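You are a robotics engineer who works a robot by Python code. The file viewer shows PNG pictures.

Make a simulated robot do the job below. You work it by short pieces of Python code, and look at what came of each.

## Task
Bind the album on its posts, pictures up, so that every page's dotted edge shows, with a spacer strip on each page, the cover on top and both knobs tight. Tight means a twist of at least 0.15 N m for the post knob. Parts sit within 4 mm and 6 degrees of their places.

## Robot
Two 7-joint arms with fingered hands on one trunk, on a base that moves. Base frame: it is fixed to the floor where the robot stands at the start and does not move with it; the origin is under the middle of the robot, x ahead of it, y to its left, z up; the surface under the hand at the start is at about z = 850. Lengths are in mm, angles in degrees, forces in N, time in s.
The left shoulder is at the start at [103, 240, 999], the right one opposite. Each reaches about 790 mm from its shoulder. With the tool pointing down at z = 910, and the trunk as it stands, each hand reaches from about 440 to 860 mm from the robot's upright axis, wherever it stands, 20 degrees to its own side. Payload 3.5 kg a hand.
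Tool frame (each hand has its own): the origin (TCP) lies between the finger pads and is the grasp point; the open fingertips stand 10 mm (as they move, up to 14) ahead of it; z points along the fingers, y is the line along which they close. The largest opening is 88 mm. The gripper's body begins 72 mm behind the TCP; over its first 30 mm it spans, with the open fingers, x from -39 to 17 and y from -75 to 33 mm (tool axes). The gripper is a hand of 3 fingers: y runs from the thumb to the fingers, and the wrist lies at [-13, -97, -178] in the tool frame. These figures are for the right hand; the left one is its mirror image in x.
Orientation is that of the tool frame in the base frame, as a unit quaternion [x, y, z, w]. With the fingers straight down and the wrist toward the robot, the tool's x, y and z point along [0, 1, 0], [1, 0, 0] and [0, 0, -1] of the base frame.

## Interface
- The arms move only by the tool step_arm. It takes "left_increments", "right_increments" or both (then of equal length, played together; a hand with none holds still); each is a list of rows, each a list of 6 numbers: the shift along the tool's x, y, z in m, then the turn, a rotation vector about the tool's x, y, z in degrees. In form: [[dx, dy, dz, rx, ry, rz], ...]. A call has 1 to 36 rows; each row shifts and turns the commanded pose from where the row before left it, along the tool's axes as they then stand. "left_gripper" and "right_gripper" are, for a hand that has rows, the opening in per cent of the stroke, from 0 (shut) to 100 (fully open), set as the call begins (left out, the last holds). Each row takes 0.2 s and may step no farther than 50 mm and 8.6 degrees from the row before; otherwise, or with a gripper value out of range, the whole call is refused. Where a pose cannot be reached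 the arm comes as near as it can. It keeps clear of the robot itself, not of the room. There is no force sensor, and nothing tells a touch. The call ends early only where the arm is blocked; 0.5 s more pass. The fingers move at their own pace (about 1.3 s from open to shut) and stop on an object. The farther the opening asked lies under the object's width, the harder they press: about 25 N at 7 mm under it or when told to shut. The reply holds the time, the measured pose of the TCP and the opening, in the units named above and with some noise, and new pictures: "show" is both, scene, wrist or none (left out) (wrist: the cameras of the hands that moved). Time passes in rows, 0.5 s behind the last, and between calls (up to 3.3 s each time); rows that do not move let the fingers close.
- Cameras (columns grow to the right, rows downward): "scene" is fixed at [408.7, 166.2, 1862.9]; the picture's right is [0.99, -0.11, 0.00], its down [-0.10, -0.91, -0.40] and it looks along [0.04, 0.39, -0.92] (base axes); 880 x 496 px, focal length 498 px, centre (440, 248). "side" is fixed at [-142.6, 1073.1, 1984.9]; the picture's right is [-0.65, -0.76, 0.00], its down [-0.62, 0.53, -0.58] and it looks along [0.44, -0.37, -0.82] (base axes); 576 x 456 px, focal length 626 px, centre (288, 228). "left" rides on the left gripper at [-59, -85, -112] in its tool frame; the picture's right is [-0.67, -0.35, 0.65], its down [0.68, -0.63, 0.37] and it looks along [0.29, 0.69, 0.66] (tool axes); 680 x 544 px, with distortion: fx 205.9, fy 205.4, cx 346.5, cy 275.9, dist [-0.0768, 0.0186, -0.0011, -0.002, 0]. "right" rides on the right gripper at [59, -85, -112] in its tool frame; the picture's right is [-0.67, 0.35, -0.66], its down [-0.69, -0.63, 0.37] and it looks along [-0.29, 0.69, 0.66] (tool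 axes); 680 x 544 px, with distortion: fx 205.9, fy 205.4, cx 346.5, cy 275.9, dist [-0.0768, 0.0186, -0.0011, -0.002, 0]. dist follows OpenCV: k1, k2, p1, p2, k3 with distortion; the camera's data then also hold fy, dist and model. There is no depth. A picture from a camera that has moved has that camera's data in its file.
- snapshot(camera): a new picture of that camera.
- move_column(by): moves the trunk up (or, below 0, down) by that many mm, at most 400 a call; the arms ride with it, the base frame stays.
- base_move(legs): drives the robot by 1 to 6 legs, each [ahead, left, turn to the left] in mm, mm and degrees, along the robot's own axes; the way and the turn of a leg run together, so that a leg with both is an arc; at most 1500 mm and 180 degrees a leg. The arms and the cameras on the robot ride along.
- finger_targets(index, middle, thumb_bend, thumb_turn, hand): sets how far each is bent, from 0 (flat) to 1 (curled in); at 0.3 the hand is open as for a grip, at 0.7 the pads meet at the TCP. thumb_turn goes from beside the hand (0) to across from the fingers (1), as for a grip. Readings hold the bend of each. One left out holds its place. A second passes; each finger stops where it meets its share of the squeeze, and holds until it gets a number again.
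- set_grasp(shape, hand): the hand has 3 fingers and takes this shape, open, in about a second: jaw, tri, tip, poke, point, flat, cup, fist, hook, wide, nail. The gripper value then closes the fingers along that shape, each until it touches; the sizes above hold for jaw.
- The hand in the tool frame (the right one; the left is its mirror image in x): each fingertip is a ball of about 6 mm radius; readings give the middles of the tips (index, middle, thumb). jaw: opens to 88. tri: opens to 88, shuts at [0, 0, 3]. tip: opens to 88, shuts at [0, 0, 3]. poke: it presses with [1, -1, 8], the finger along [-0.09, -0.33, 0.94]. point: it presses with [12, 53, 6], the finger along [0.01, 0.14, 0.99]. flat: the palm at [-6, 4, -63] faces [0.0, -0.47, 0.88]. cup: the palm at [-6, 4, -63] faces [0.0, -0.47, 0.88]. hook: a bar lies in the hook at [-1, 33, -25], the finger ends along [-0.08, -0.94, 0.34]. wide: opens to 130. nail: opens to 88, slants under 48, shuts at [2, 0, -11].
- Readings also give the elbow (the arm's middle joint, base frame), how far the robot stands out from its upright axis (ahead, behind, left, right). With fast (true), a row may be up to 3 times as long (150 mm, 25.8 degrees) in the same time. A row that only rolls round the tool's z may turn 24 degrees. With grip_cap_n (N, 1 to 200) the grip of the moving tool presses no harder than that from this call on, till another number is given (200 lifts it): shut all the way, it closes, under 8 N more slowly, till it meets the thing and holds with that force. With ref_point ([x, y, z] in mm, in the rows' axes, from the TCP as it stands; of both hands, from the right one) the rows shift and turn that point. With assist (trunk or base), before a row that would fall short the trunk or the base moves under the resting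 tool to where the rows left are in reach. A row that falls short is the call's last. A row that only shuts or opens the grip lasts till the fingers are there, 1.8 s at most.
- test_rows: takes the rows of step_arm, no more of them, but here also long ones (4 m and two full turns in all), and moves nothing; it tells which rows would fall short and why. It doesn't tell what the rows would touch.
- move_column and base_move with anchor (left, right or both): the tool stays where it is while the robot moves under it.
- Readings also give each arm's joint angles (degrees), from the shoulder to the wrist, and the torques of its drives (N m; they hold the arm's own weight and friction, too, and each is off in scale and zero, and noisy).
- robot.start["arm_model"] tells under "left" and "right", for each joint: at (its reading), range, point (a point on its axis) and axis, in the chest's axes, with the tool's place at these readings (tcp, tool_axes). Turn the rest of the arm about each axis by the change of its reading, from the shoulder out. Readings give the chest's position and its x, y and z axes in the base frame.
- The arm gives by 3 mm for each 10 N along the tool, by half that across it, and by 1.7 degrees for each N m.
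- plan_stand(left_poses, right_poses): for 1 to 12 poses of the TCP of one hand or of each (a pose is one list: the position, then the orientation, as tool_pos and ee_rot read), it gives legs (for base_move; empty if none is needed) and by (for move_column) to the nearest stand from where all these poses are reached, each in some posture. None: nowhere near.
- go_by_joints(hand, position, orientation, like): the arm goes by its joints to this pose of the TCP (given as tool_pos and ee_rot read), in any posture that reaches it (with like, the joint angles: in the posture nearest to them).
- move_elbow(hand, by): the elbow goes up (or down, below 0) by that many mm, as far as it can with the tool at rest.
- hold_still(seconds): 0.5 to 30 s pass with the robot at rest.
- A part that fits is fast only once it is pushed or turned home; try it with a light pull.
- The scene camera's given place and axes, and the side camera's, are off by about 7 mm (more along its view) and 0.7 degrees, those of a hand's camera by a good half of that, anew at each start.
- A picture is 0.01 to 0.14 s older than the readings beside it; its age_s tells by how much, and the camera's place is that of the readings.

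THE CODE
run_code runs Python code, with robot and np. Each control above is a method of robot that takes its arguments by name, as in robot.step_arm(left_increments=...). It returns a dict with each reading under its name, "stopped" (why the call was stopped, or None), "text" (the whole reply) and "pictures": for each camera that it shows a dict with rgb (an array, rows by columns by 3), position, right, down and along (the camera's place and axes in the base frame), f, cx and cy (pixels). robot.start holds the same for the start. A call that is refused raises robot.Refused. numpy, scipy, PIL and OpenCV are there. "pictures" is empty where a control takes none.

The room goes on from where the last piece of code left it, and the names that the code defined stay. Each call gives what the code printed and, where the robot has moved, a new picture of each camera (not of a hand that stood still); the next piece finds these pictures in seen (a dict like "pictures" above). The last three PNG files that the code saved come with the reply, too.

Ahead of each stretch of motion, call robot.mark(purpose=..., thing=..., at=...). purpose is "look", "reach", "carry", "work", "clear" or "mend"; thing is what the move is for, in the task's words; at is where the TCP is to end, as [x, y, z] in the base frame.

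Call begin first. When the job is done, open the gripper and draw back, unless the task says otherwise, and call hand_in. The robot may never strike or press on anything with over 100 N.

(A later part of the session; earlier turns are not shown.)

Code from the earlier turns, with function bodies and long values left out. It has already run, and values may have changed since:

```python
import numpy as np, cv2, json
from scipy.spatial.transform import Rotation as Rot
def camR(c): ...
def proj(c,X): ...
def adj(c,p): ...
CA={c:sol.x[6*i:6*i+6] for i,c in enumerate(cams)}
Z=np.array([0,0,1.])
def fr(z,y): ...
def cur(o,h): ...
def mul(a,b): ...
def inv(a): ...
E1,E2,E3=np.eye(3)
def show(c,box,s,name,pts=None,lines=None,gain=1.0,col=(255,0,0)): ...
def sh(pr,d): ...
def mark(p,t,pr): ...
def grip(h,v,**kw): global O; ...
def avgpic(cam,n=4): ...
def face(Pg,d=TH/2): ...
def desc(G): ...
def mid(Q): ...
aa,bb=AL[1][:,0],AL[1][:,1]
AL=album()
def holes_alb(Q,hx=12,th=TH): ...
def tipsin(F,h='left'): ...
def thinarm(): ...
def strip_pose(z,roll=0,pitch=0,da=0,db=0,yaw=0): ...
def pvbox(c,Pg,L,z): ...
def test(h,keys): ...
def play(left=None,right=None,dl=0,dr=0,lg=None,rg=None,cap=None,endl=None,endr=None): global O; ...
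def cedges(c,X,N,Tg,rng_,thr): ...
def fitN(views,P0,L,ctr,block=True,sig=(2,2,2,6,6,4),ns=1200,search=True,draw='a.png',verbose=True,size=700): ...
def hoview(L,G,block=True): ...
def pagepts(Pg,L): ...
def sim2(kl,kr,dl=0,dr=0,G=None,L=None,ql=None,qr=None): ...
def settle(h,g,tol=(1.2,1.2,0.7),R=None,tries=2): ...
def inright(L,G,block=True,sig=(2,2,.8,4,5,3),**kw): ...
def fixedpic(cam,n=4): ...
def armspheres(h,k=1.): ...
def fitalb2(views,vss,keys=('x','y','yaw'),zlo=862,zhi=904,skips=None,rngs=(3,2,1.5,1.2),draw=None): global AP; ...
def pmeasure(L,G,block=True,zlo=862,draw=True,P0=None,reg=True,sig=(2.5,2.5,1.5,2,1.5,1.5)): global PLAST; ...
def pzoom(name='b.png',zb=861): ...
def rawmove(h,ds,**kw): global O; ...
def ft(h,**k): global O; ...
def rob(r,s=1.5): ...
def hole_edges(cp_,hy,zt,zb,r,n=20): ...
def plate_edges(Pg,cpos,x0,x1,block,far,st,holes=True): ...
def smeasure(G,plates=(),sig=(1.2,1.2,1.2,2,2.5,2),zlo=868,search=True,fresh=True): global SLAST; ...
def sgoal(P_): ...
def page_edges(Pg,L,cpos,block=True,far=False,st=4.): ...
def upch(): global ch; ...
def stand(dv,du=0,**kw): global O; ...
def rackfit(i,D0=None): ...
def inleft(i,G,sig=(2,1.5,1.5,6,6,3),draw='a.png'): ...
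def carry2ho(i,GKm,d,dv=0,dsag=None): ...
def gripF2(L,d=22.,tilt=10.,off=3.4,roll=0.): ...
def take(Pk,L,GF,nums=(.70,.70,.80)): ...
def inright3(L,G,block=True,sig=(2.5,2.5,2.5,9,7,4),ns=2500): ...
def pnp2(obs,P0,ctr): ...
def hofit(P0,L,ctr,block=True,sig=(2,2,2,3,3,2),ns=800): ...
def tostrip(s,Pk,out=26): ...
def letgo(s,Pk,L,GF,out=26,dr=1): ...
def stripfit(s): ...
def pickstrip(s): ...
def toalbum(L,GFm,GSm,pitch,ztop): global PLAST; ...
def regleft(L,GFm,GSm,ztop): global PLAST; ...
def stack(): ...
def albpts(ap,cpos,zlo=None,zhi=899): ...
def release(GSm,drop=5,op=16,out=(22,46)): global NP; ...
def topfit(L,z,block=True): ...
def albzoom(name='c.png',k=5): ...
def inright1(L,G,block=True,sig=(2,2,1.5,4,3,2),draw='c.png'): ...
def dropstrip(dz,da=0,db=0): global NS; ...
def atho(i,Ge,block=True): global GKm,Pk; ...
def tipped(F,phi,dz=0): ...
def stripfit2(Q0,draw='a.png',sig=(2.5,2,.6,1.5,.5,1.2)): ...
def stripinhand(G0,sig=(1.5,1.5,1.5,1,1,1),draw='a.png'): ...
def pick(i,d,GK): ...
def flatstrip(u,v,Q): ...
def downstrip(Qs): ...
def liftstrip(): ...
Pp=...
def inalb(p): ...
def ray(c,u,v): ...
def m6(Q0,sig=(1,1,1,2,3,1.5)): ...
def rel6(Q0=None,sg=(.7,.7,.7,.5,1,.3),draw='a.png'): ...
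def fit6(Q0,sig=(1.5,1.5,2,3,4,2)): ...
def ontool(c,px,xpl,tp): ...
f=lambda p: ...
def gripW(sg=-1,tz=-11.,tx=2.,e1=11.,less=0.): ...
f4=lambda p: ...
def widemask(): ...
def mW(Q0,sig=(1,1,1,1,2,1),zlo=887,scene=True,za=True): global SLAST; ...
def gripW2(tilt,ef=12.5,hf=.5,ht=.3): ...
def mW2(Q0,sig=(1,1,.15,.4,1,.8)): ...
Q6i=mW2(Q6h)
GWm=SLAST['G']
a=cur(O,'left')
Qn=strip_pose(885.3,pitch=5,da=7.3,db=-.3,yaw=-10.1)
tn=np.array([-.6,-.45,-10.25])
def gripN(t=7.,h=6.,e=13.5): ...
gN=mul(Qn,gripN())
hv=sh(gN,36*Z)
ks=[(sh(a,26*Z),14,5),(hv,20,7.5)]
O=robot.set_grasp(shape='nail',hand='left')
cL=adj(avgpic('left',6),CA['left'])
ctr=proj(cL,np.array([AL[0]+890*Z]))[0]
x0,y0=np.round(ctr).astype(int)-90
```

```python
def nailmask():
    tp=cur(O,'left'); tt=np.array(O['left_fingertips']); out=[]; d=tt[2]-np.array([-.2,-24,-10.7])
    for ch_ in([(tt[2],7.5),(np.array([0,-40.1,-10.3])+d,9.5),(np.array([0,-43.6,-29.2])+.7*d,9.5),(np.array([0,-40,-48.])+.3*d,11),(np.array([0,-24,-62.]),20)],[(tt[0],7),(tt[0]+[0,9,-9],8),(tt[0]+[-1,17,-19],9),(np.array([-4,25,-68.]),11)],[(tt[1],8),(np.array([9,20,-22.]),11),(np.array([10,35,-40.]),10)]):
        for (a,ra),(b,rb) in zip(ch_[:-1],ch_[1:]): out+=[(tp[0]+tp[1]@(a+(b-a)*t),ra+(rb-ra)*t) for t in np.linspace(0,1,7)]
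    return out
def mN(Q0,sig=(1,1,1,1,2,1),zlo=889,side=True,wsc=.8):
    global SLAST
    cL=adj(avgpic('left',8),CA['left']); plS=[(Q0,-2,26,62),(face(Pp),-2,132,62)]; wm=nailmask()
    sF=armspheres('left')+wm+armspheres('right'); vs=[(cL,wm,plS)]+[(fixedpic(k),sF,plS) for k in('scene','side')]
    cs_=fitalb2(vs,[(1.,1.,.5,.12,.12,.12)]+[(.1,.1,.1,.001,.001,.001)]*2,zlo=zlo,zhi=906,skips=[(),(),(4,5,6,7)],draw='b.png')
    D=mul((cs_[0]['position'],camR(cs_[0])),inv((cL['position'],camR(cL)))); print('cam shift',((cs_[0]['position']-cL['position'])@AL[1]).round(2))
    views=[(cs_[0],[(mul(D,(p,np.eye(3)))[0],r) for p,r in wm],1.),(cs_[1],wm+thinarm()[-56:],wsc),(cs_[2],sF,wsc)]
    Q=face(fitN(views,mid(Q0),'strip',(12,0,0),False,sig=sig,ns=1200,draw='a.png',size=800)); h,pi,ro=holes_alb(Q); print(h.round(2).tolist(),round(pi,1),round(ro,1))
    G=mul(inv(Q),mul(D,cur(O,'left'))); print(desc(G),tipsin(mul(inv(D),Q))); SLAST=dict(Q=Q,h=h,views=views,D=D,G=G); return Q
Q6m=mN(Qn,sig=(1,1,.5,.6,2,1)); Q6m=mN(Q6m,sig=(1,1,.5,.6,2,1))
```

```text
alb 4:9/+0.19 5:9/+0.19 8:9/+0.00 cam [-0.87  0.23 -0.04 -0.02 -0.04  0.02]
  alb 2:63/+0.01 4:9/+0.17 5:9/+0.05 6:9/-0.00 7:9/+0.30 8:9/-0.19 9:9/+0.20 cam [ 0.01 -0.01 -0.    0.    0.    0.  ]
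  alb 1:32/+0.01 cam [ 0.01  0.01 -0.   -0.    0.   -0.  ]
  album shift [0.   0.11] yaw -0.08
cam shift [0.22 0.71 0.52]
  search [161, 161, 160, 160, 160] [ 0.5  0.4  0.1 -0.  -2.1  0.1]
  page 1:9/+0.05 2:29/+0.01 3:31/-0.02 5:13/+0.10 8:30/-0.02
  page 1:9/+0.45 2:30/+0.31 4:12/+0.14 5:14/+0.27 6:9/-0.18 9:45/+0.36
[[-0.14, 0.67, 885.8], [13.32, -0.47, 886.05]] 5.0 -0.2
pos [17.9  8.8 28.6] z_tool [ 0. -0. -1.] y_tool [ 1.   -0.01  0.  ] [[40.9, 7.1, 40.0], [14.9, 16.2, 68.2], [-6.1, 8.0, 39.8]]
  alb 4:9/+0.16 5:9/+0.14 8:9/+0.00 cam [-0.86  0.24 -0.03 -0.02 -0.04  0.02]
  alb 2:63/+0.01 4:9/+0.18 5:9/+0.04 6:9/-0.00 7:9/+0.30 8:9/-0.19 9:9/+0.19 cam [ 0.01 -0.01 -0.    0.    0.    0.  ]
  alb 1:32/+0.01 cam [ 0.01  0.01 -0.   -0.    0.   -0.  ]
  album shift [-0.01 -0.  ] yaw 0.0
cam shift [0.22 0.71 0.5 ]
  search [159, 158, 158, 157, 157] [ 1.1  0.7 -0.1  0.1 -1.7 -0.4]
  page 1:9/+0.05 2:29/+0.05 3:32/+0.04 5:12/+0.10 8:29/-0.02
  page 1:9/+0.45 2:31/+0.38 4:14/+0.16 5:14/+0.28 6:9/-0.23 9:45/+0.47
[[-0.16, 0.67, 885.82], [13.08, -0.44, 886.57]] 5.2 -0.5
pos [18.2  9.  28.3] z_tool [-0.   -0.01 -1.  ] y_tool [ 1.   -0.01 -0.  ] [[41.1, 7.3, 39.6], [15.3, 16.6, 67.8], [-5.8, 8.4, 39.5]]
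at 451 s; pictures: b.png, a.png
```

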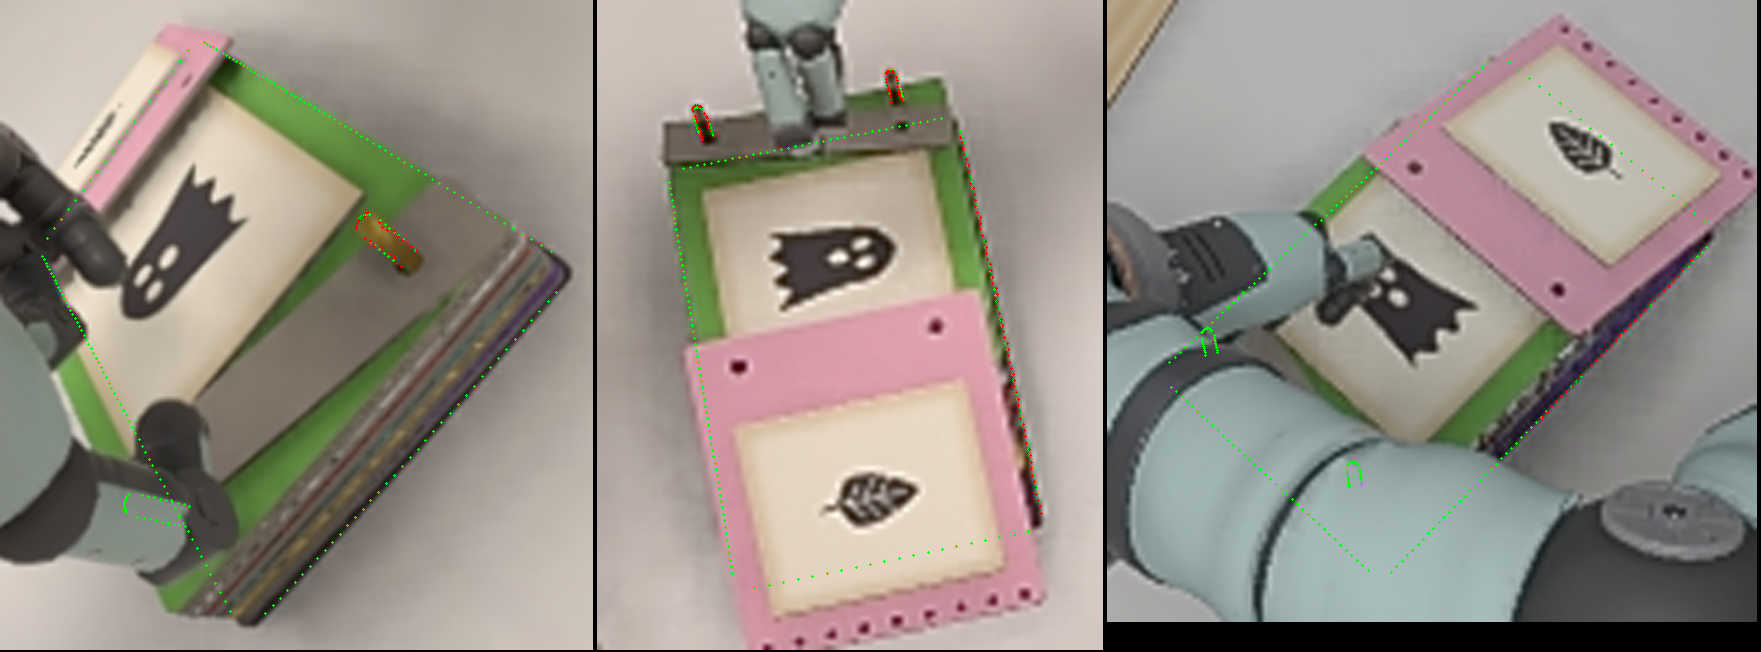

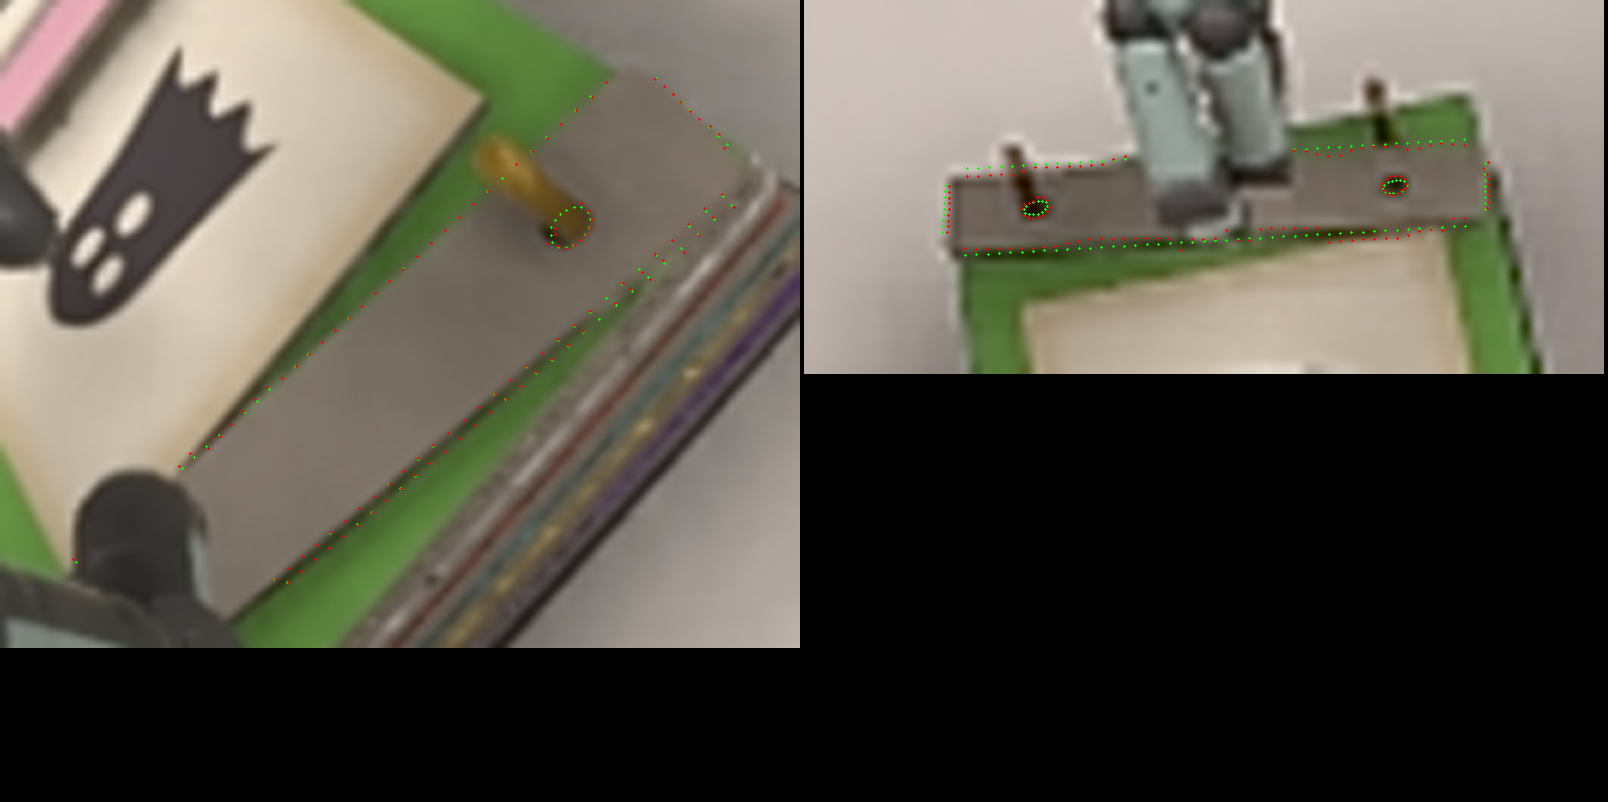

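```python
Qn=strip_pose(885.4,pitch=3.5,da=6.7,db=0,yaw=-9.7); tn=np.array([-1.2,-.5,-11.2]); Dm=(.2*aa+.7*bb+.3*Z,np.eye(3))
gN=mul(inv(Dm),mul(Qn,gripN(t=3,h=4,e=12.3)))
ks=[(sh(gN,16*Z),14,5),(sh(gN,6*Z),7,4)]
if test('left',ks+[gN]): play(left=ks,lg=35)
print(O['left_fingertips'])
Q6m=mN(Q6m,sig=(1,1,.4,.5,1,.8)); print('fk',tipsin(mul(inv(Dm),Qn)),[inalb(mul(SLAST['D'],cur(O,'left'))[0]+cur(O,'left')[1]@np.array(t_)) for t_ in O['left_fingertips']])
```

```text
left every row is in reach
t=452.7 left rows 5/5 err [ 0.5 -0.9 -0.9] [-0.3 -0.   0.3] open 32.4 q [46, 135, -54, 112, -41, 90, 34]
[[-0.7, 22.5, -11.6], [7.2, -3.0, -39.6], [-0.9, -23.0, -12.4]]
  alb 4:7/+0.22 5:9/+0.67 8:9/+0.01 cam [-1.12  0.45 -0.1   0.   -0.02 -0.03]
  alb 2:63/-0.01 4:9/+0.12 5:9/+0.06 6:9/+0.01 7:9/+0.32 8:9/-0.20 9:9/+0.17 cam [ 0. -0. -0.  0.  0. -0.]
  alb 1:34/+0.00 cam [ 0.01  0.01 -0.   -0.    0.   -0.  ]
  album shift [-0.01  0.  ] yaw 0.0
cam shift [0.18 1.01 0.63]
  search [120, 119, 119, 117, 117] [ 0.5 -0.1 -0.4  0.   0.2 -0.9]
  page 1:8/-0.26 2:23/-0.02 3:32/+0.04 5:10/+0.09 8:24/+0.13
  page 1:9/+0.54 2:26/+0.39 4:14/+0.08 5:14/+0.28 6:9/-0.34 9:31/+0.53
[[-0.2, 0.43, 885.75], [13.1, -0.69, 886.54]] 5.0 -0.6
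pos [13.7  5.5 -5.6] z_tool [-0.02 -0.01 -1.  ] y_tool [ 1.   -0.01 -0.02] [[36.5, 4.8, 5.5], [11.6, 13.2, 34.0], [-9.0, 4.9, 7.3]]
fk [[36.1, 4.3, 6.6], [10.5, 12.3, 34.5], [-9.4, 4.3, 7.2]] [[30.5, 0.6, 896.8], [5.0, 13.1, 923.1], [-14.3, 8.2, 894.6]]
at 453 s; pictures: scene, left, side, b.png, a.png
```

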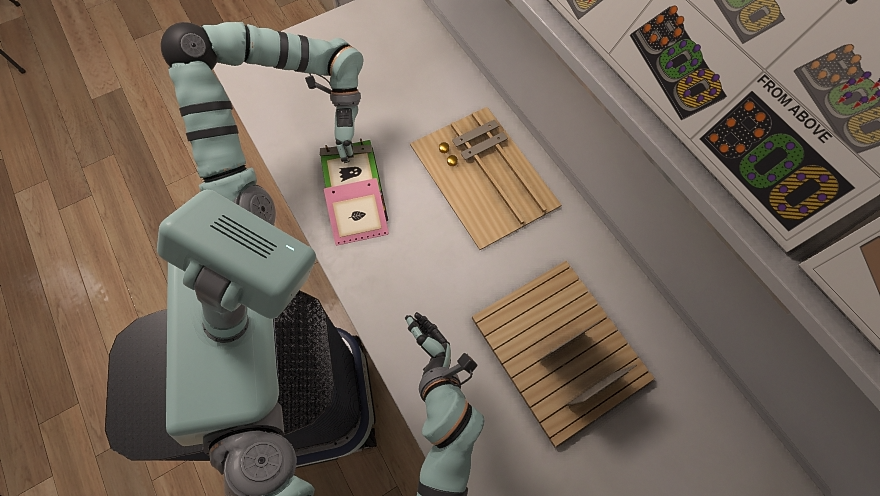

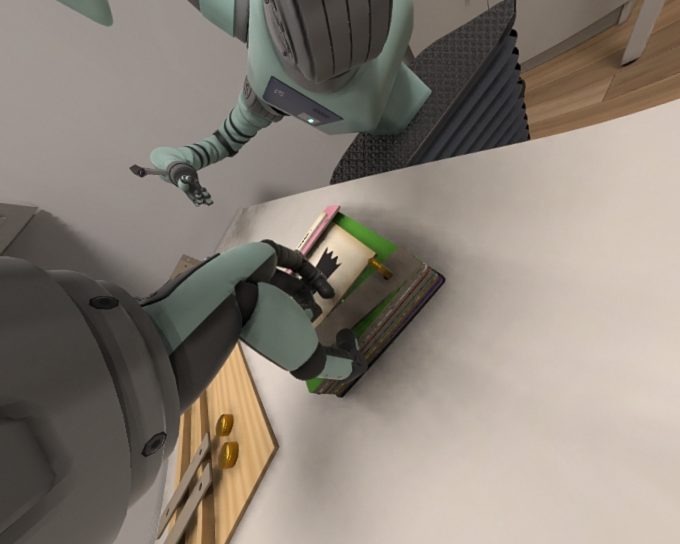

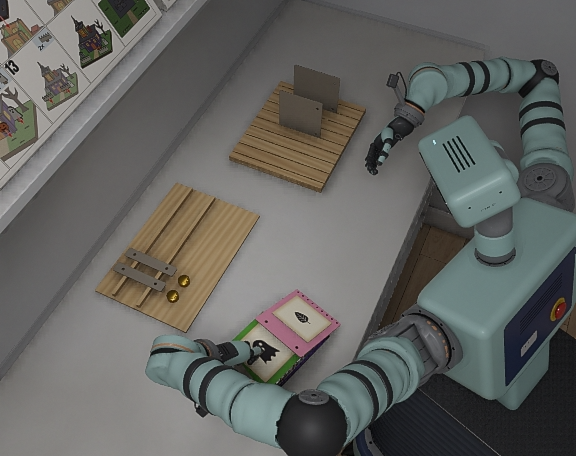

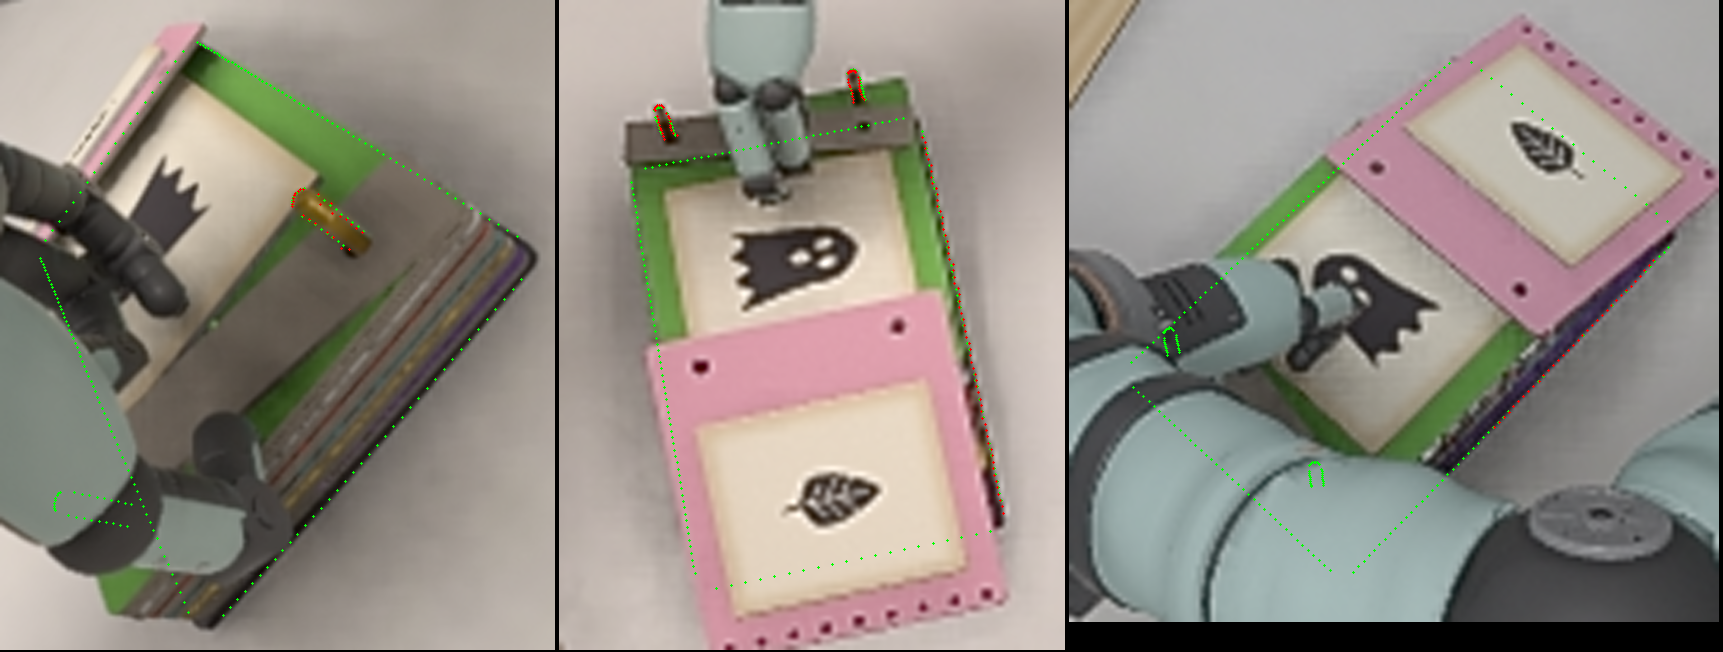

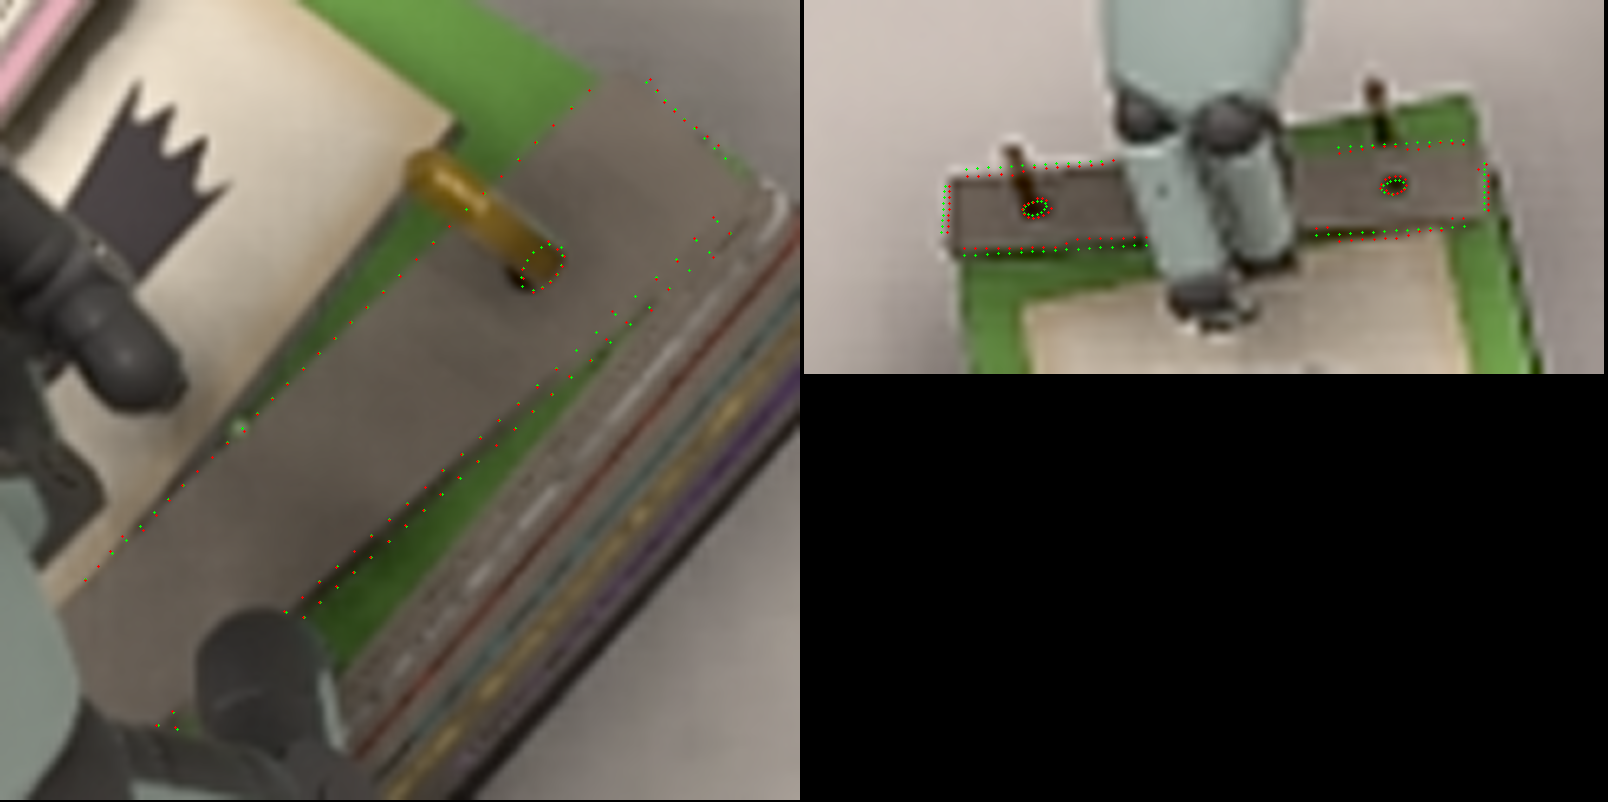

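```python
z0=cur(O,'left')[0][2]
rawmove('left',[-2.6*Z-.6*aa,-2.2*Z,-1.6*Z]); print(O['left_fingertips'],O['left_joint torques'])
O=robot.step_arm(left_increments=[[0]*6]*2,left_gripper=0,grip_cap_n=5); print(O['t'],O['left_opening'],O['left_fingertips'],O['left_bend'],cur(O,'left')[0][2]-z0)
Q6p=mN(Q6m,sig=(1,1,1,1,3,1))
```

```text
t=453.7 None moved [ 0.5 -1.2 -4. ]
[[-0.9, 21.3, -12.1], [7.2, -3.0, -39.6], [-0.9, -23.0, -12.4]] [1.4, 8.46, 3.32, -1.67, -0.53, -0.45, 0.0]
455.3 19.5 [[-1.8, 14.8, -12.5], [7.8, -2.8, -44.3], [-0.5, -14.7, -11.5]] [0.72, 0.97, 0.5, 1.0] -3.8999999999999773
  alb 0:38/-0.05 4:8/+0.21 5:7/+0.42 8:9/-0.09 cam [-0.61  0.31  0.85  0.1  -0.1   0.05]
  alb 2:63/-0.03 4:9/-0.03 5:9/-0.11 6:9/-0.03 7:9/+0.21 8:9/-0.08 9:9/+0.18 cam [-0.02 -0.03 -0.01  0.   -0.    0.  ]
  alb 1:35/-0.02 cam [ 0.  0. -0. -0.  0. -0.]
  album shift [-0.59 -0.09] yaw 0.08
cam shift [ 0.76  0.74 -0.25]
  search [108, 107, 102, 101, 101] [ 2.9 -0.8  0.3 -1.  -5.5 -3.4]
  page 1:9/-0.09 2:22/-0.04 3:25/-0.03 5:12/+0.04 7:9/+0.12 8:19/+0.06
  page 1:9/+0.43 2:22/+0.35 4:12/-0.33 5:14/+0.31 6:9/+0.31 9:29/+0.43
[[-0.51, -0.28, 887.44], [19.78, -2.9, 886.89]] 14.1 0.4
pos [ 10.7   5.6 -10.8] z_tool [-0.18  0.01 -0.98] y_tool [ 0.98  0.08 -0.17] [[27.5, 4.9, -1.1], [15.1, 12.7, 33.5], [-1.7, 3.8, 3.1]]
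at 455 s; pictures: scene, left, side, b.png, a.png
```

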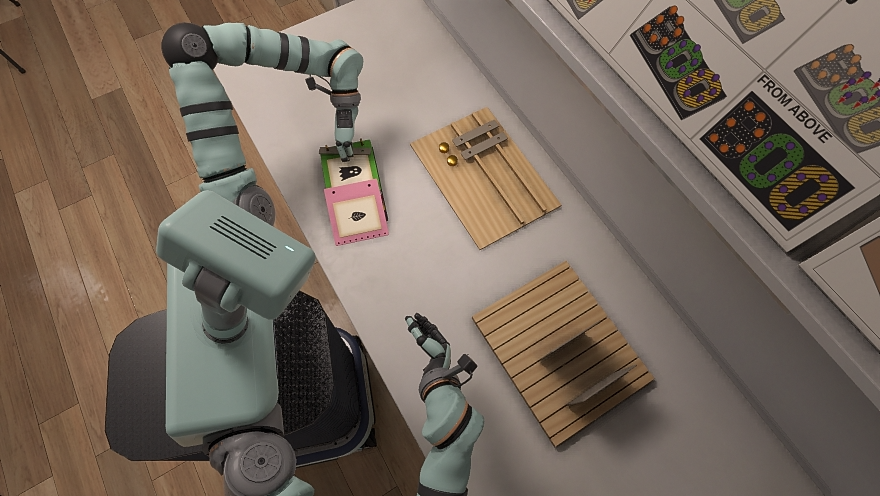

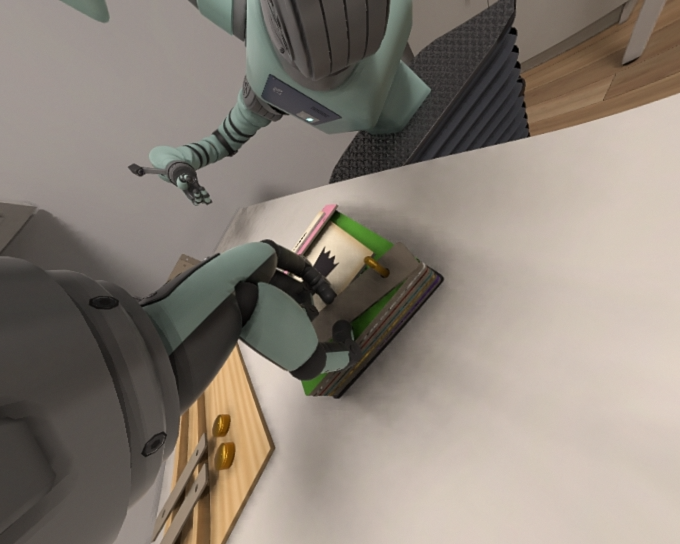

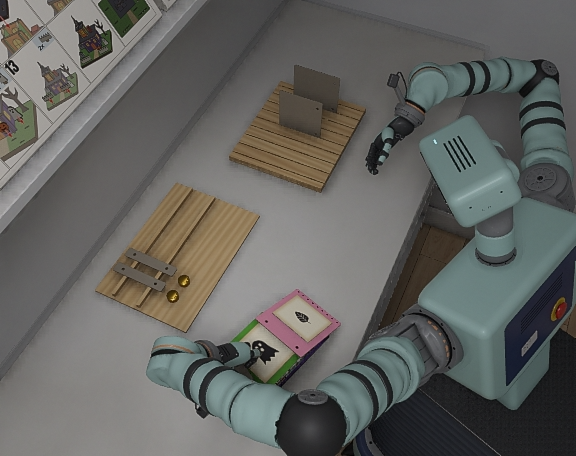

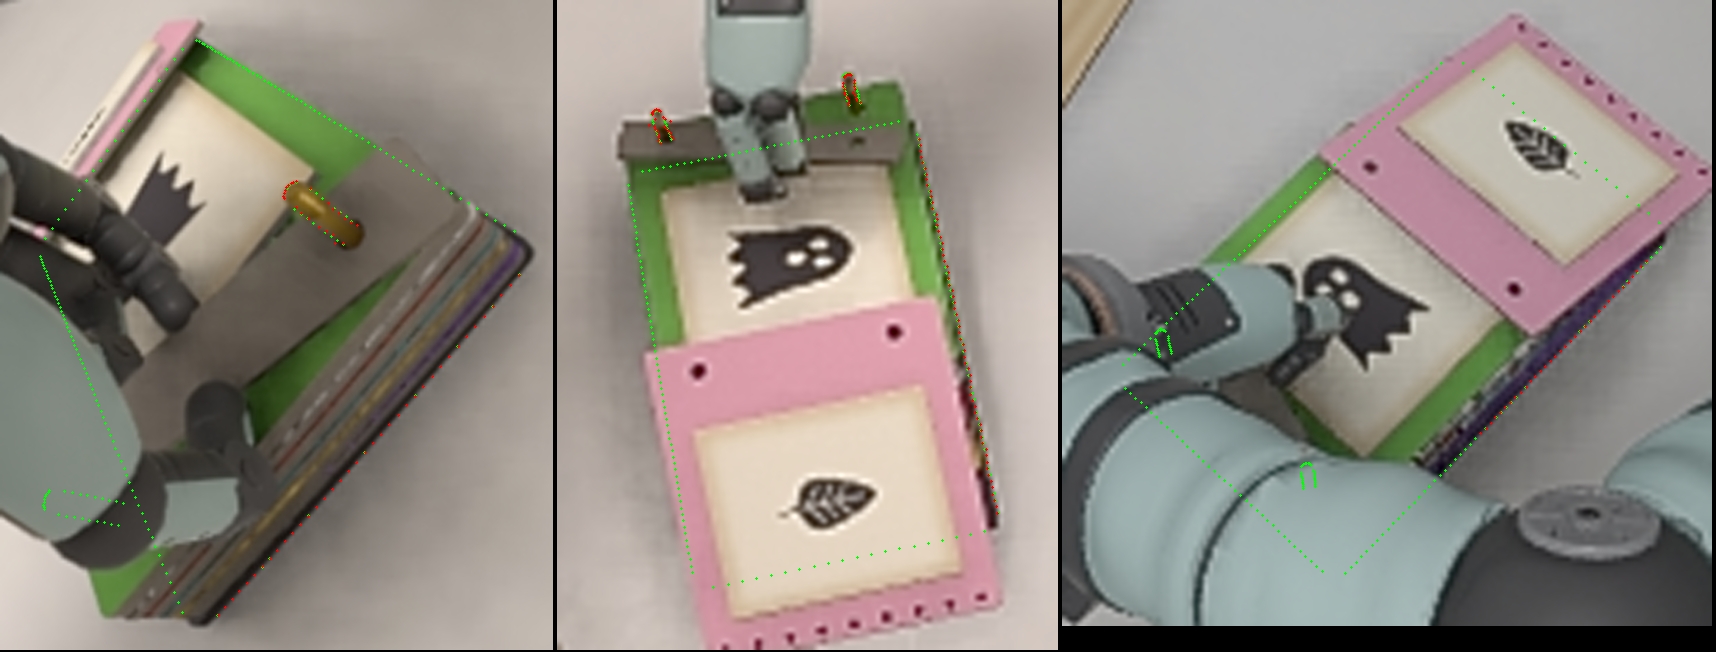

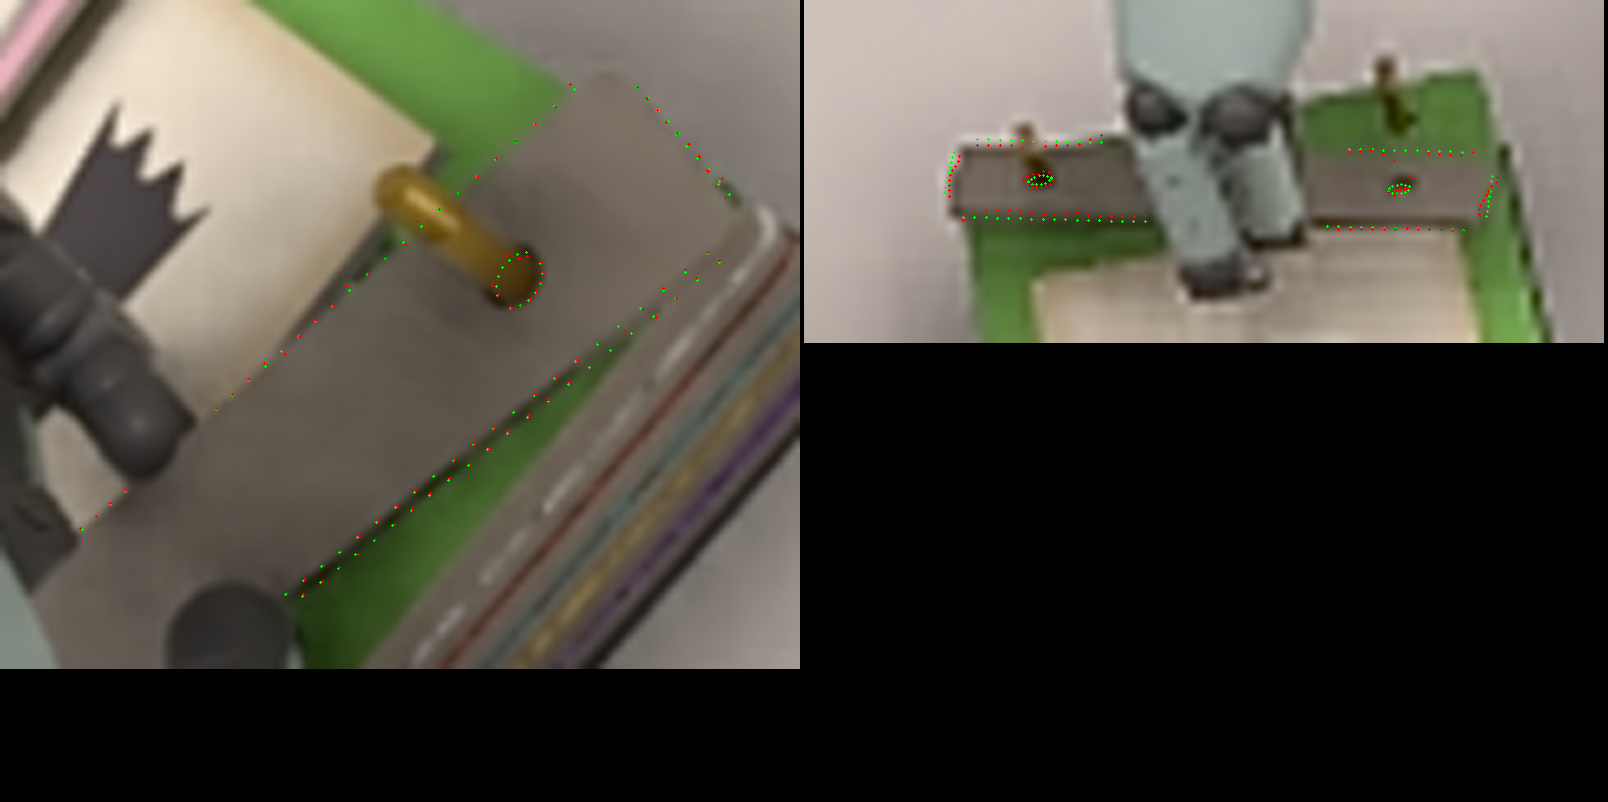

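```python
def rotabout(P_,pt_,axis,deg):
    R=Rot.from_rotvec(np.radians(deg)*np.array(axis)/np.linalg.norm(axis)).as_matrix(); return pt_+R@(P_[0]-pt_),R@P_[1]
GN=SLAST['G']; a=cur(O,'left'); Qa=mul(a,inv(GN)); hole=Qa[0]+Qa[1]@np.array([12,-40,-1.5])
g=sh(rotabout(a,hole,Qa[1][:,1],8),4.5*Z); print(holes_alb(mul(mul(SLAST['D'],g),inv(GN))))
play(left=[(g,2.5,3)]); print(O['left_fingertips'],O['left_opening'])
Q6q=mN(mul(mul(SLAST['D'],cur(O,'left')),inv(GN)),sig=(1,1,2,2,6,1.5),zlo=895)
```

```text
(array([[ -0.72,  -0.23, 891.91],
       [ 19.57,  -2.85, 891.35]]), np.float64(6.070992109410457), np.float64(0.3971399615962015))
t=456.7 left rows 4/4 err [ 0.5  1.  -1.4] [-0.  -0.1 -0.6] open 18.2 q [46, 138, -52, 117, -42, 83, 41]
[[-2.3, 13.7, -10.1], [7.6, -3.2, -47.4], [-1.6, -15.2, -10.6]] 18.2
  alb 4:6/+0.02 5:4/+0.03 8:7/-0.02 cam [ 0.01  1.05  0.   -0.03  0.    0.  ]
  alb 2:64/+0.02 4:6/+0.11 5:6/+0.04 6:6/-0.08 7:6/+0.13 8:9/-0.06 9:9/+0.07 cam [-0.01  0.01 -0.   -0.   -0.   -0.  ]
  alb 1:27/-0.04 cam [-0. -0.  0.  0. -0.  0.]
  album shift [0.28 0.21] yaw -0.09
cam shift [-0.57  0.82 -0.33]
  search [141, 141, 140, 132, 130] [-0.5  0.2 -3.6  1.9 -1.9  0.1]
  page 1:9/+0.02 2:23/+0.05 3:25/-0.11 5:12/+0.04 7:9/-0.04 8:15/-0.18
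  page 1:9/+0.19 2:20/+0.58 4:14/+0.25 5:14/+0.26 6:9/+0.65 9:30/+0.29
[[-2.02, -0.3, 885.78], [16.38, -2.49, 888.51]] 9.1 -2.0
pos [10.   5.2 -8.1] z_tool [-0.23 -0.03 -0.97] y_tool [ 0.97  0.07 -0.23] [[25.8, 4.1, -1.4], [17.3, 14.0, 38.6], [-2.2, 2.9, 5.7]]
at 457 s; pictures: scene, left, side, b.png, a.png
```

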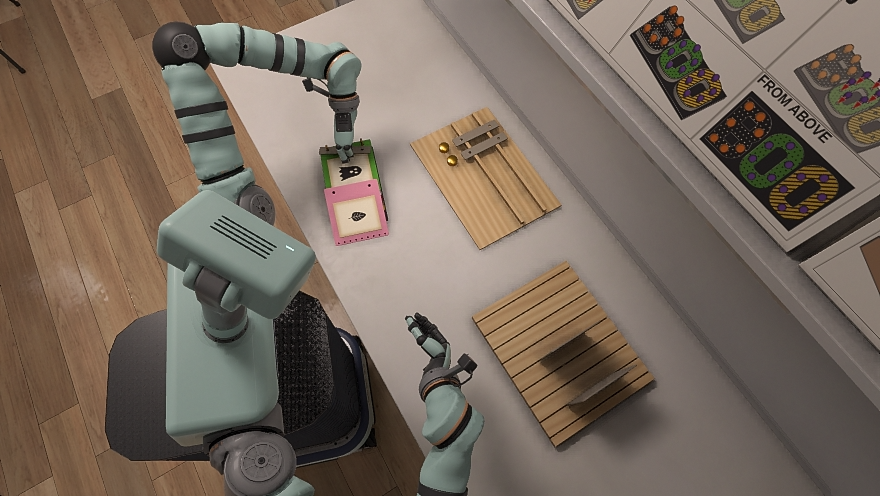

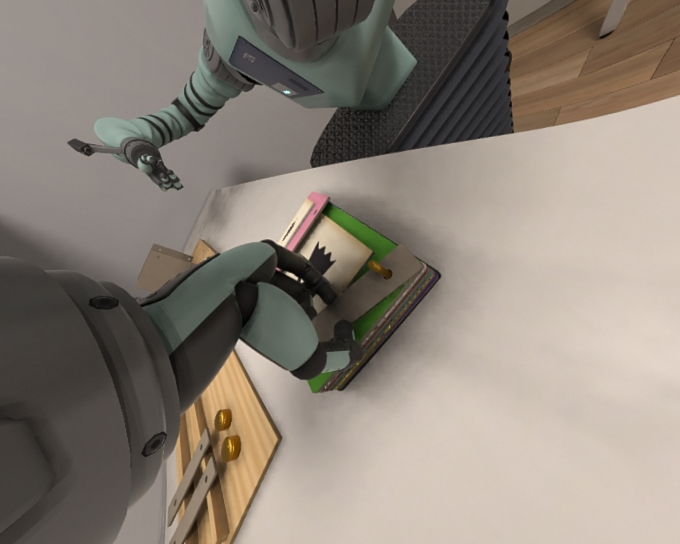

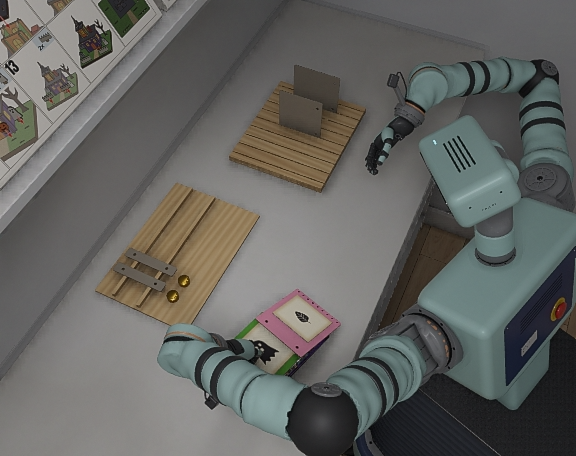

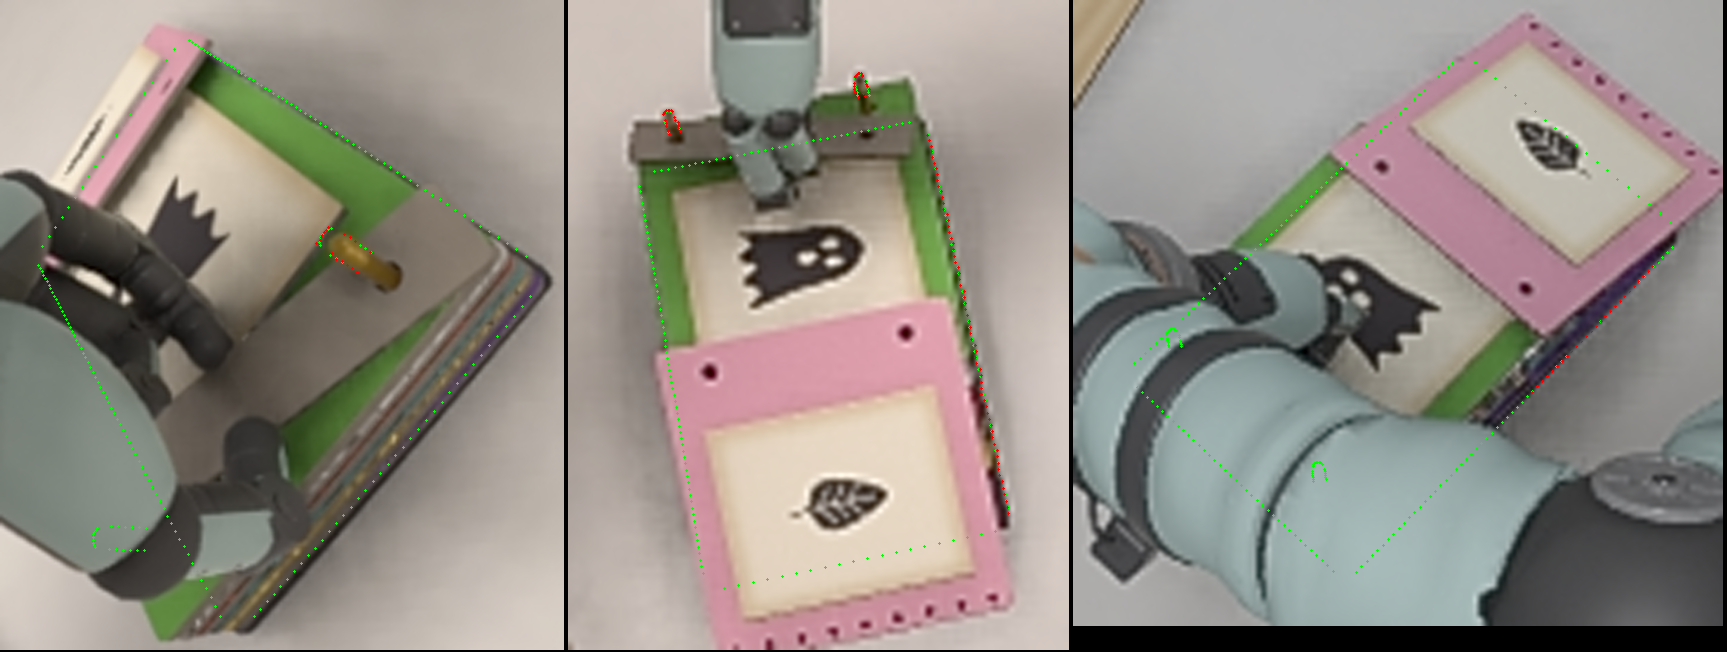

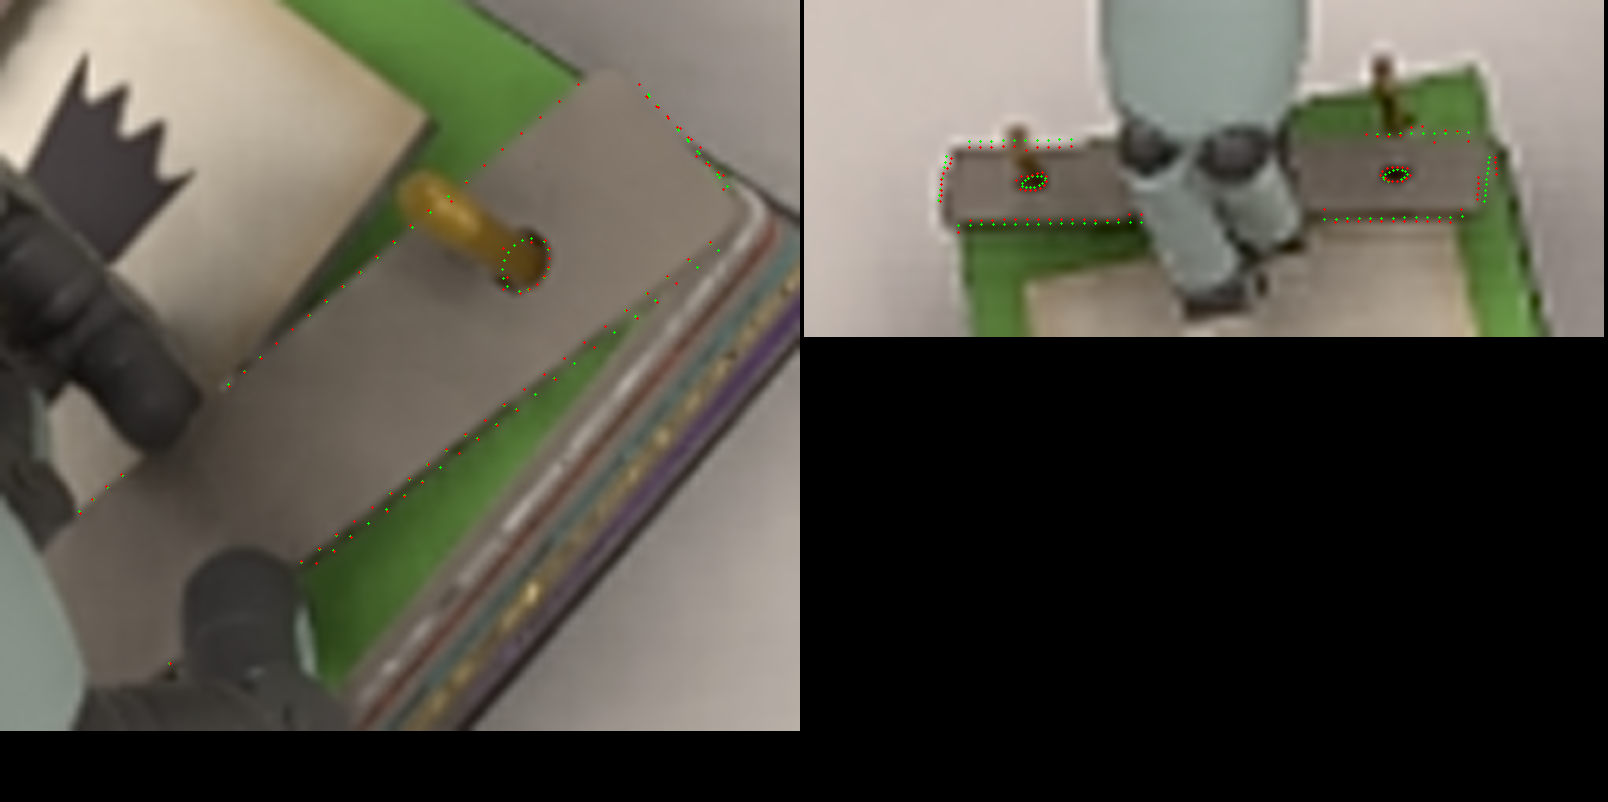

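```python
GN=SLAST['G']
rawmove('left',[2*Z+.8*aa,2*Z,2*Z]); print(O['left_fingertips'],O['left_opening'])
Q6q=mN(mul(mul(SLAST['D'],cur(O,'left')),inv(GN)),sig=(1,1,2,3,6,1.5),zlo=898)
```

```text
t=457.6 None moved [0.7 0.2 6.5]
[[-1.9, 14.2, -11.6], [8.0, -2.6, -48.4], [-1.6, -16.1, -12.4]] 18.1
  alb 4:4/+0.15 5:1/+0.08 8:9/+0.01 cam [-0.38 -0.32 -0.01  0.01 -0.02  0.  ]
  alb 2:64/+0.00 4:4/-0.08 5:4/-0.15 6:4/-0.12 7:4/+0.17 8:8/-0.18 9:9/+0.15 cam [-0. -0. -0.  0. -0.  0.]
  alb 1:25/-0.02 cam [-0. -0.  0.  0. -0.  0.]
  album shift [-0.32  0.03] yaw -0.03
cam shift [ 0.36 -0.03  0.35]
  search [151, 144, 144, 144, 143] [ 0.4  0.4 -0.   0.9 -5.4  0.1]
  page 1:9/-0.05 2:14/-1.05 3:24/+0.20 5:14/-0.04 8:19/+0.27
  page 1:9/+0.24 2:20/+0.30 4:12/+0.28 5:10/+0.28 6:7/+0.36 9:30/+0.27
[[-1.23, 0.14, 893.07], [17.39, -2.14, 896.73]] 11.3 -2.6
pos [11.1  4.3 -8.9] z_tool [-0.27 -0.04 -0.96] y_tool [ 0.96  0.07 -0.27] [[27.9, 3.9, -1.5], [20.8, 14.2, 38.3], [-1.0, 2.1, 7.4]]
at 458 s; pictures: scene, left, side, b.png, a.png
```

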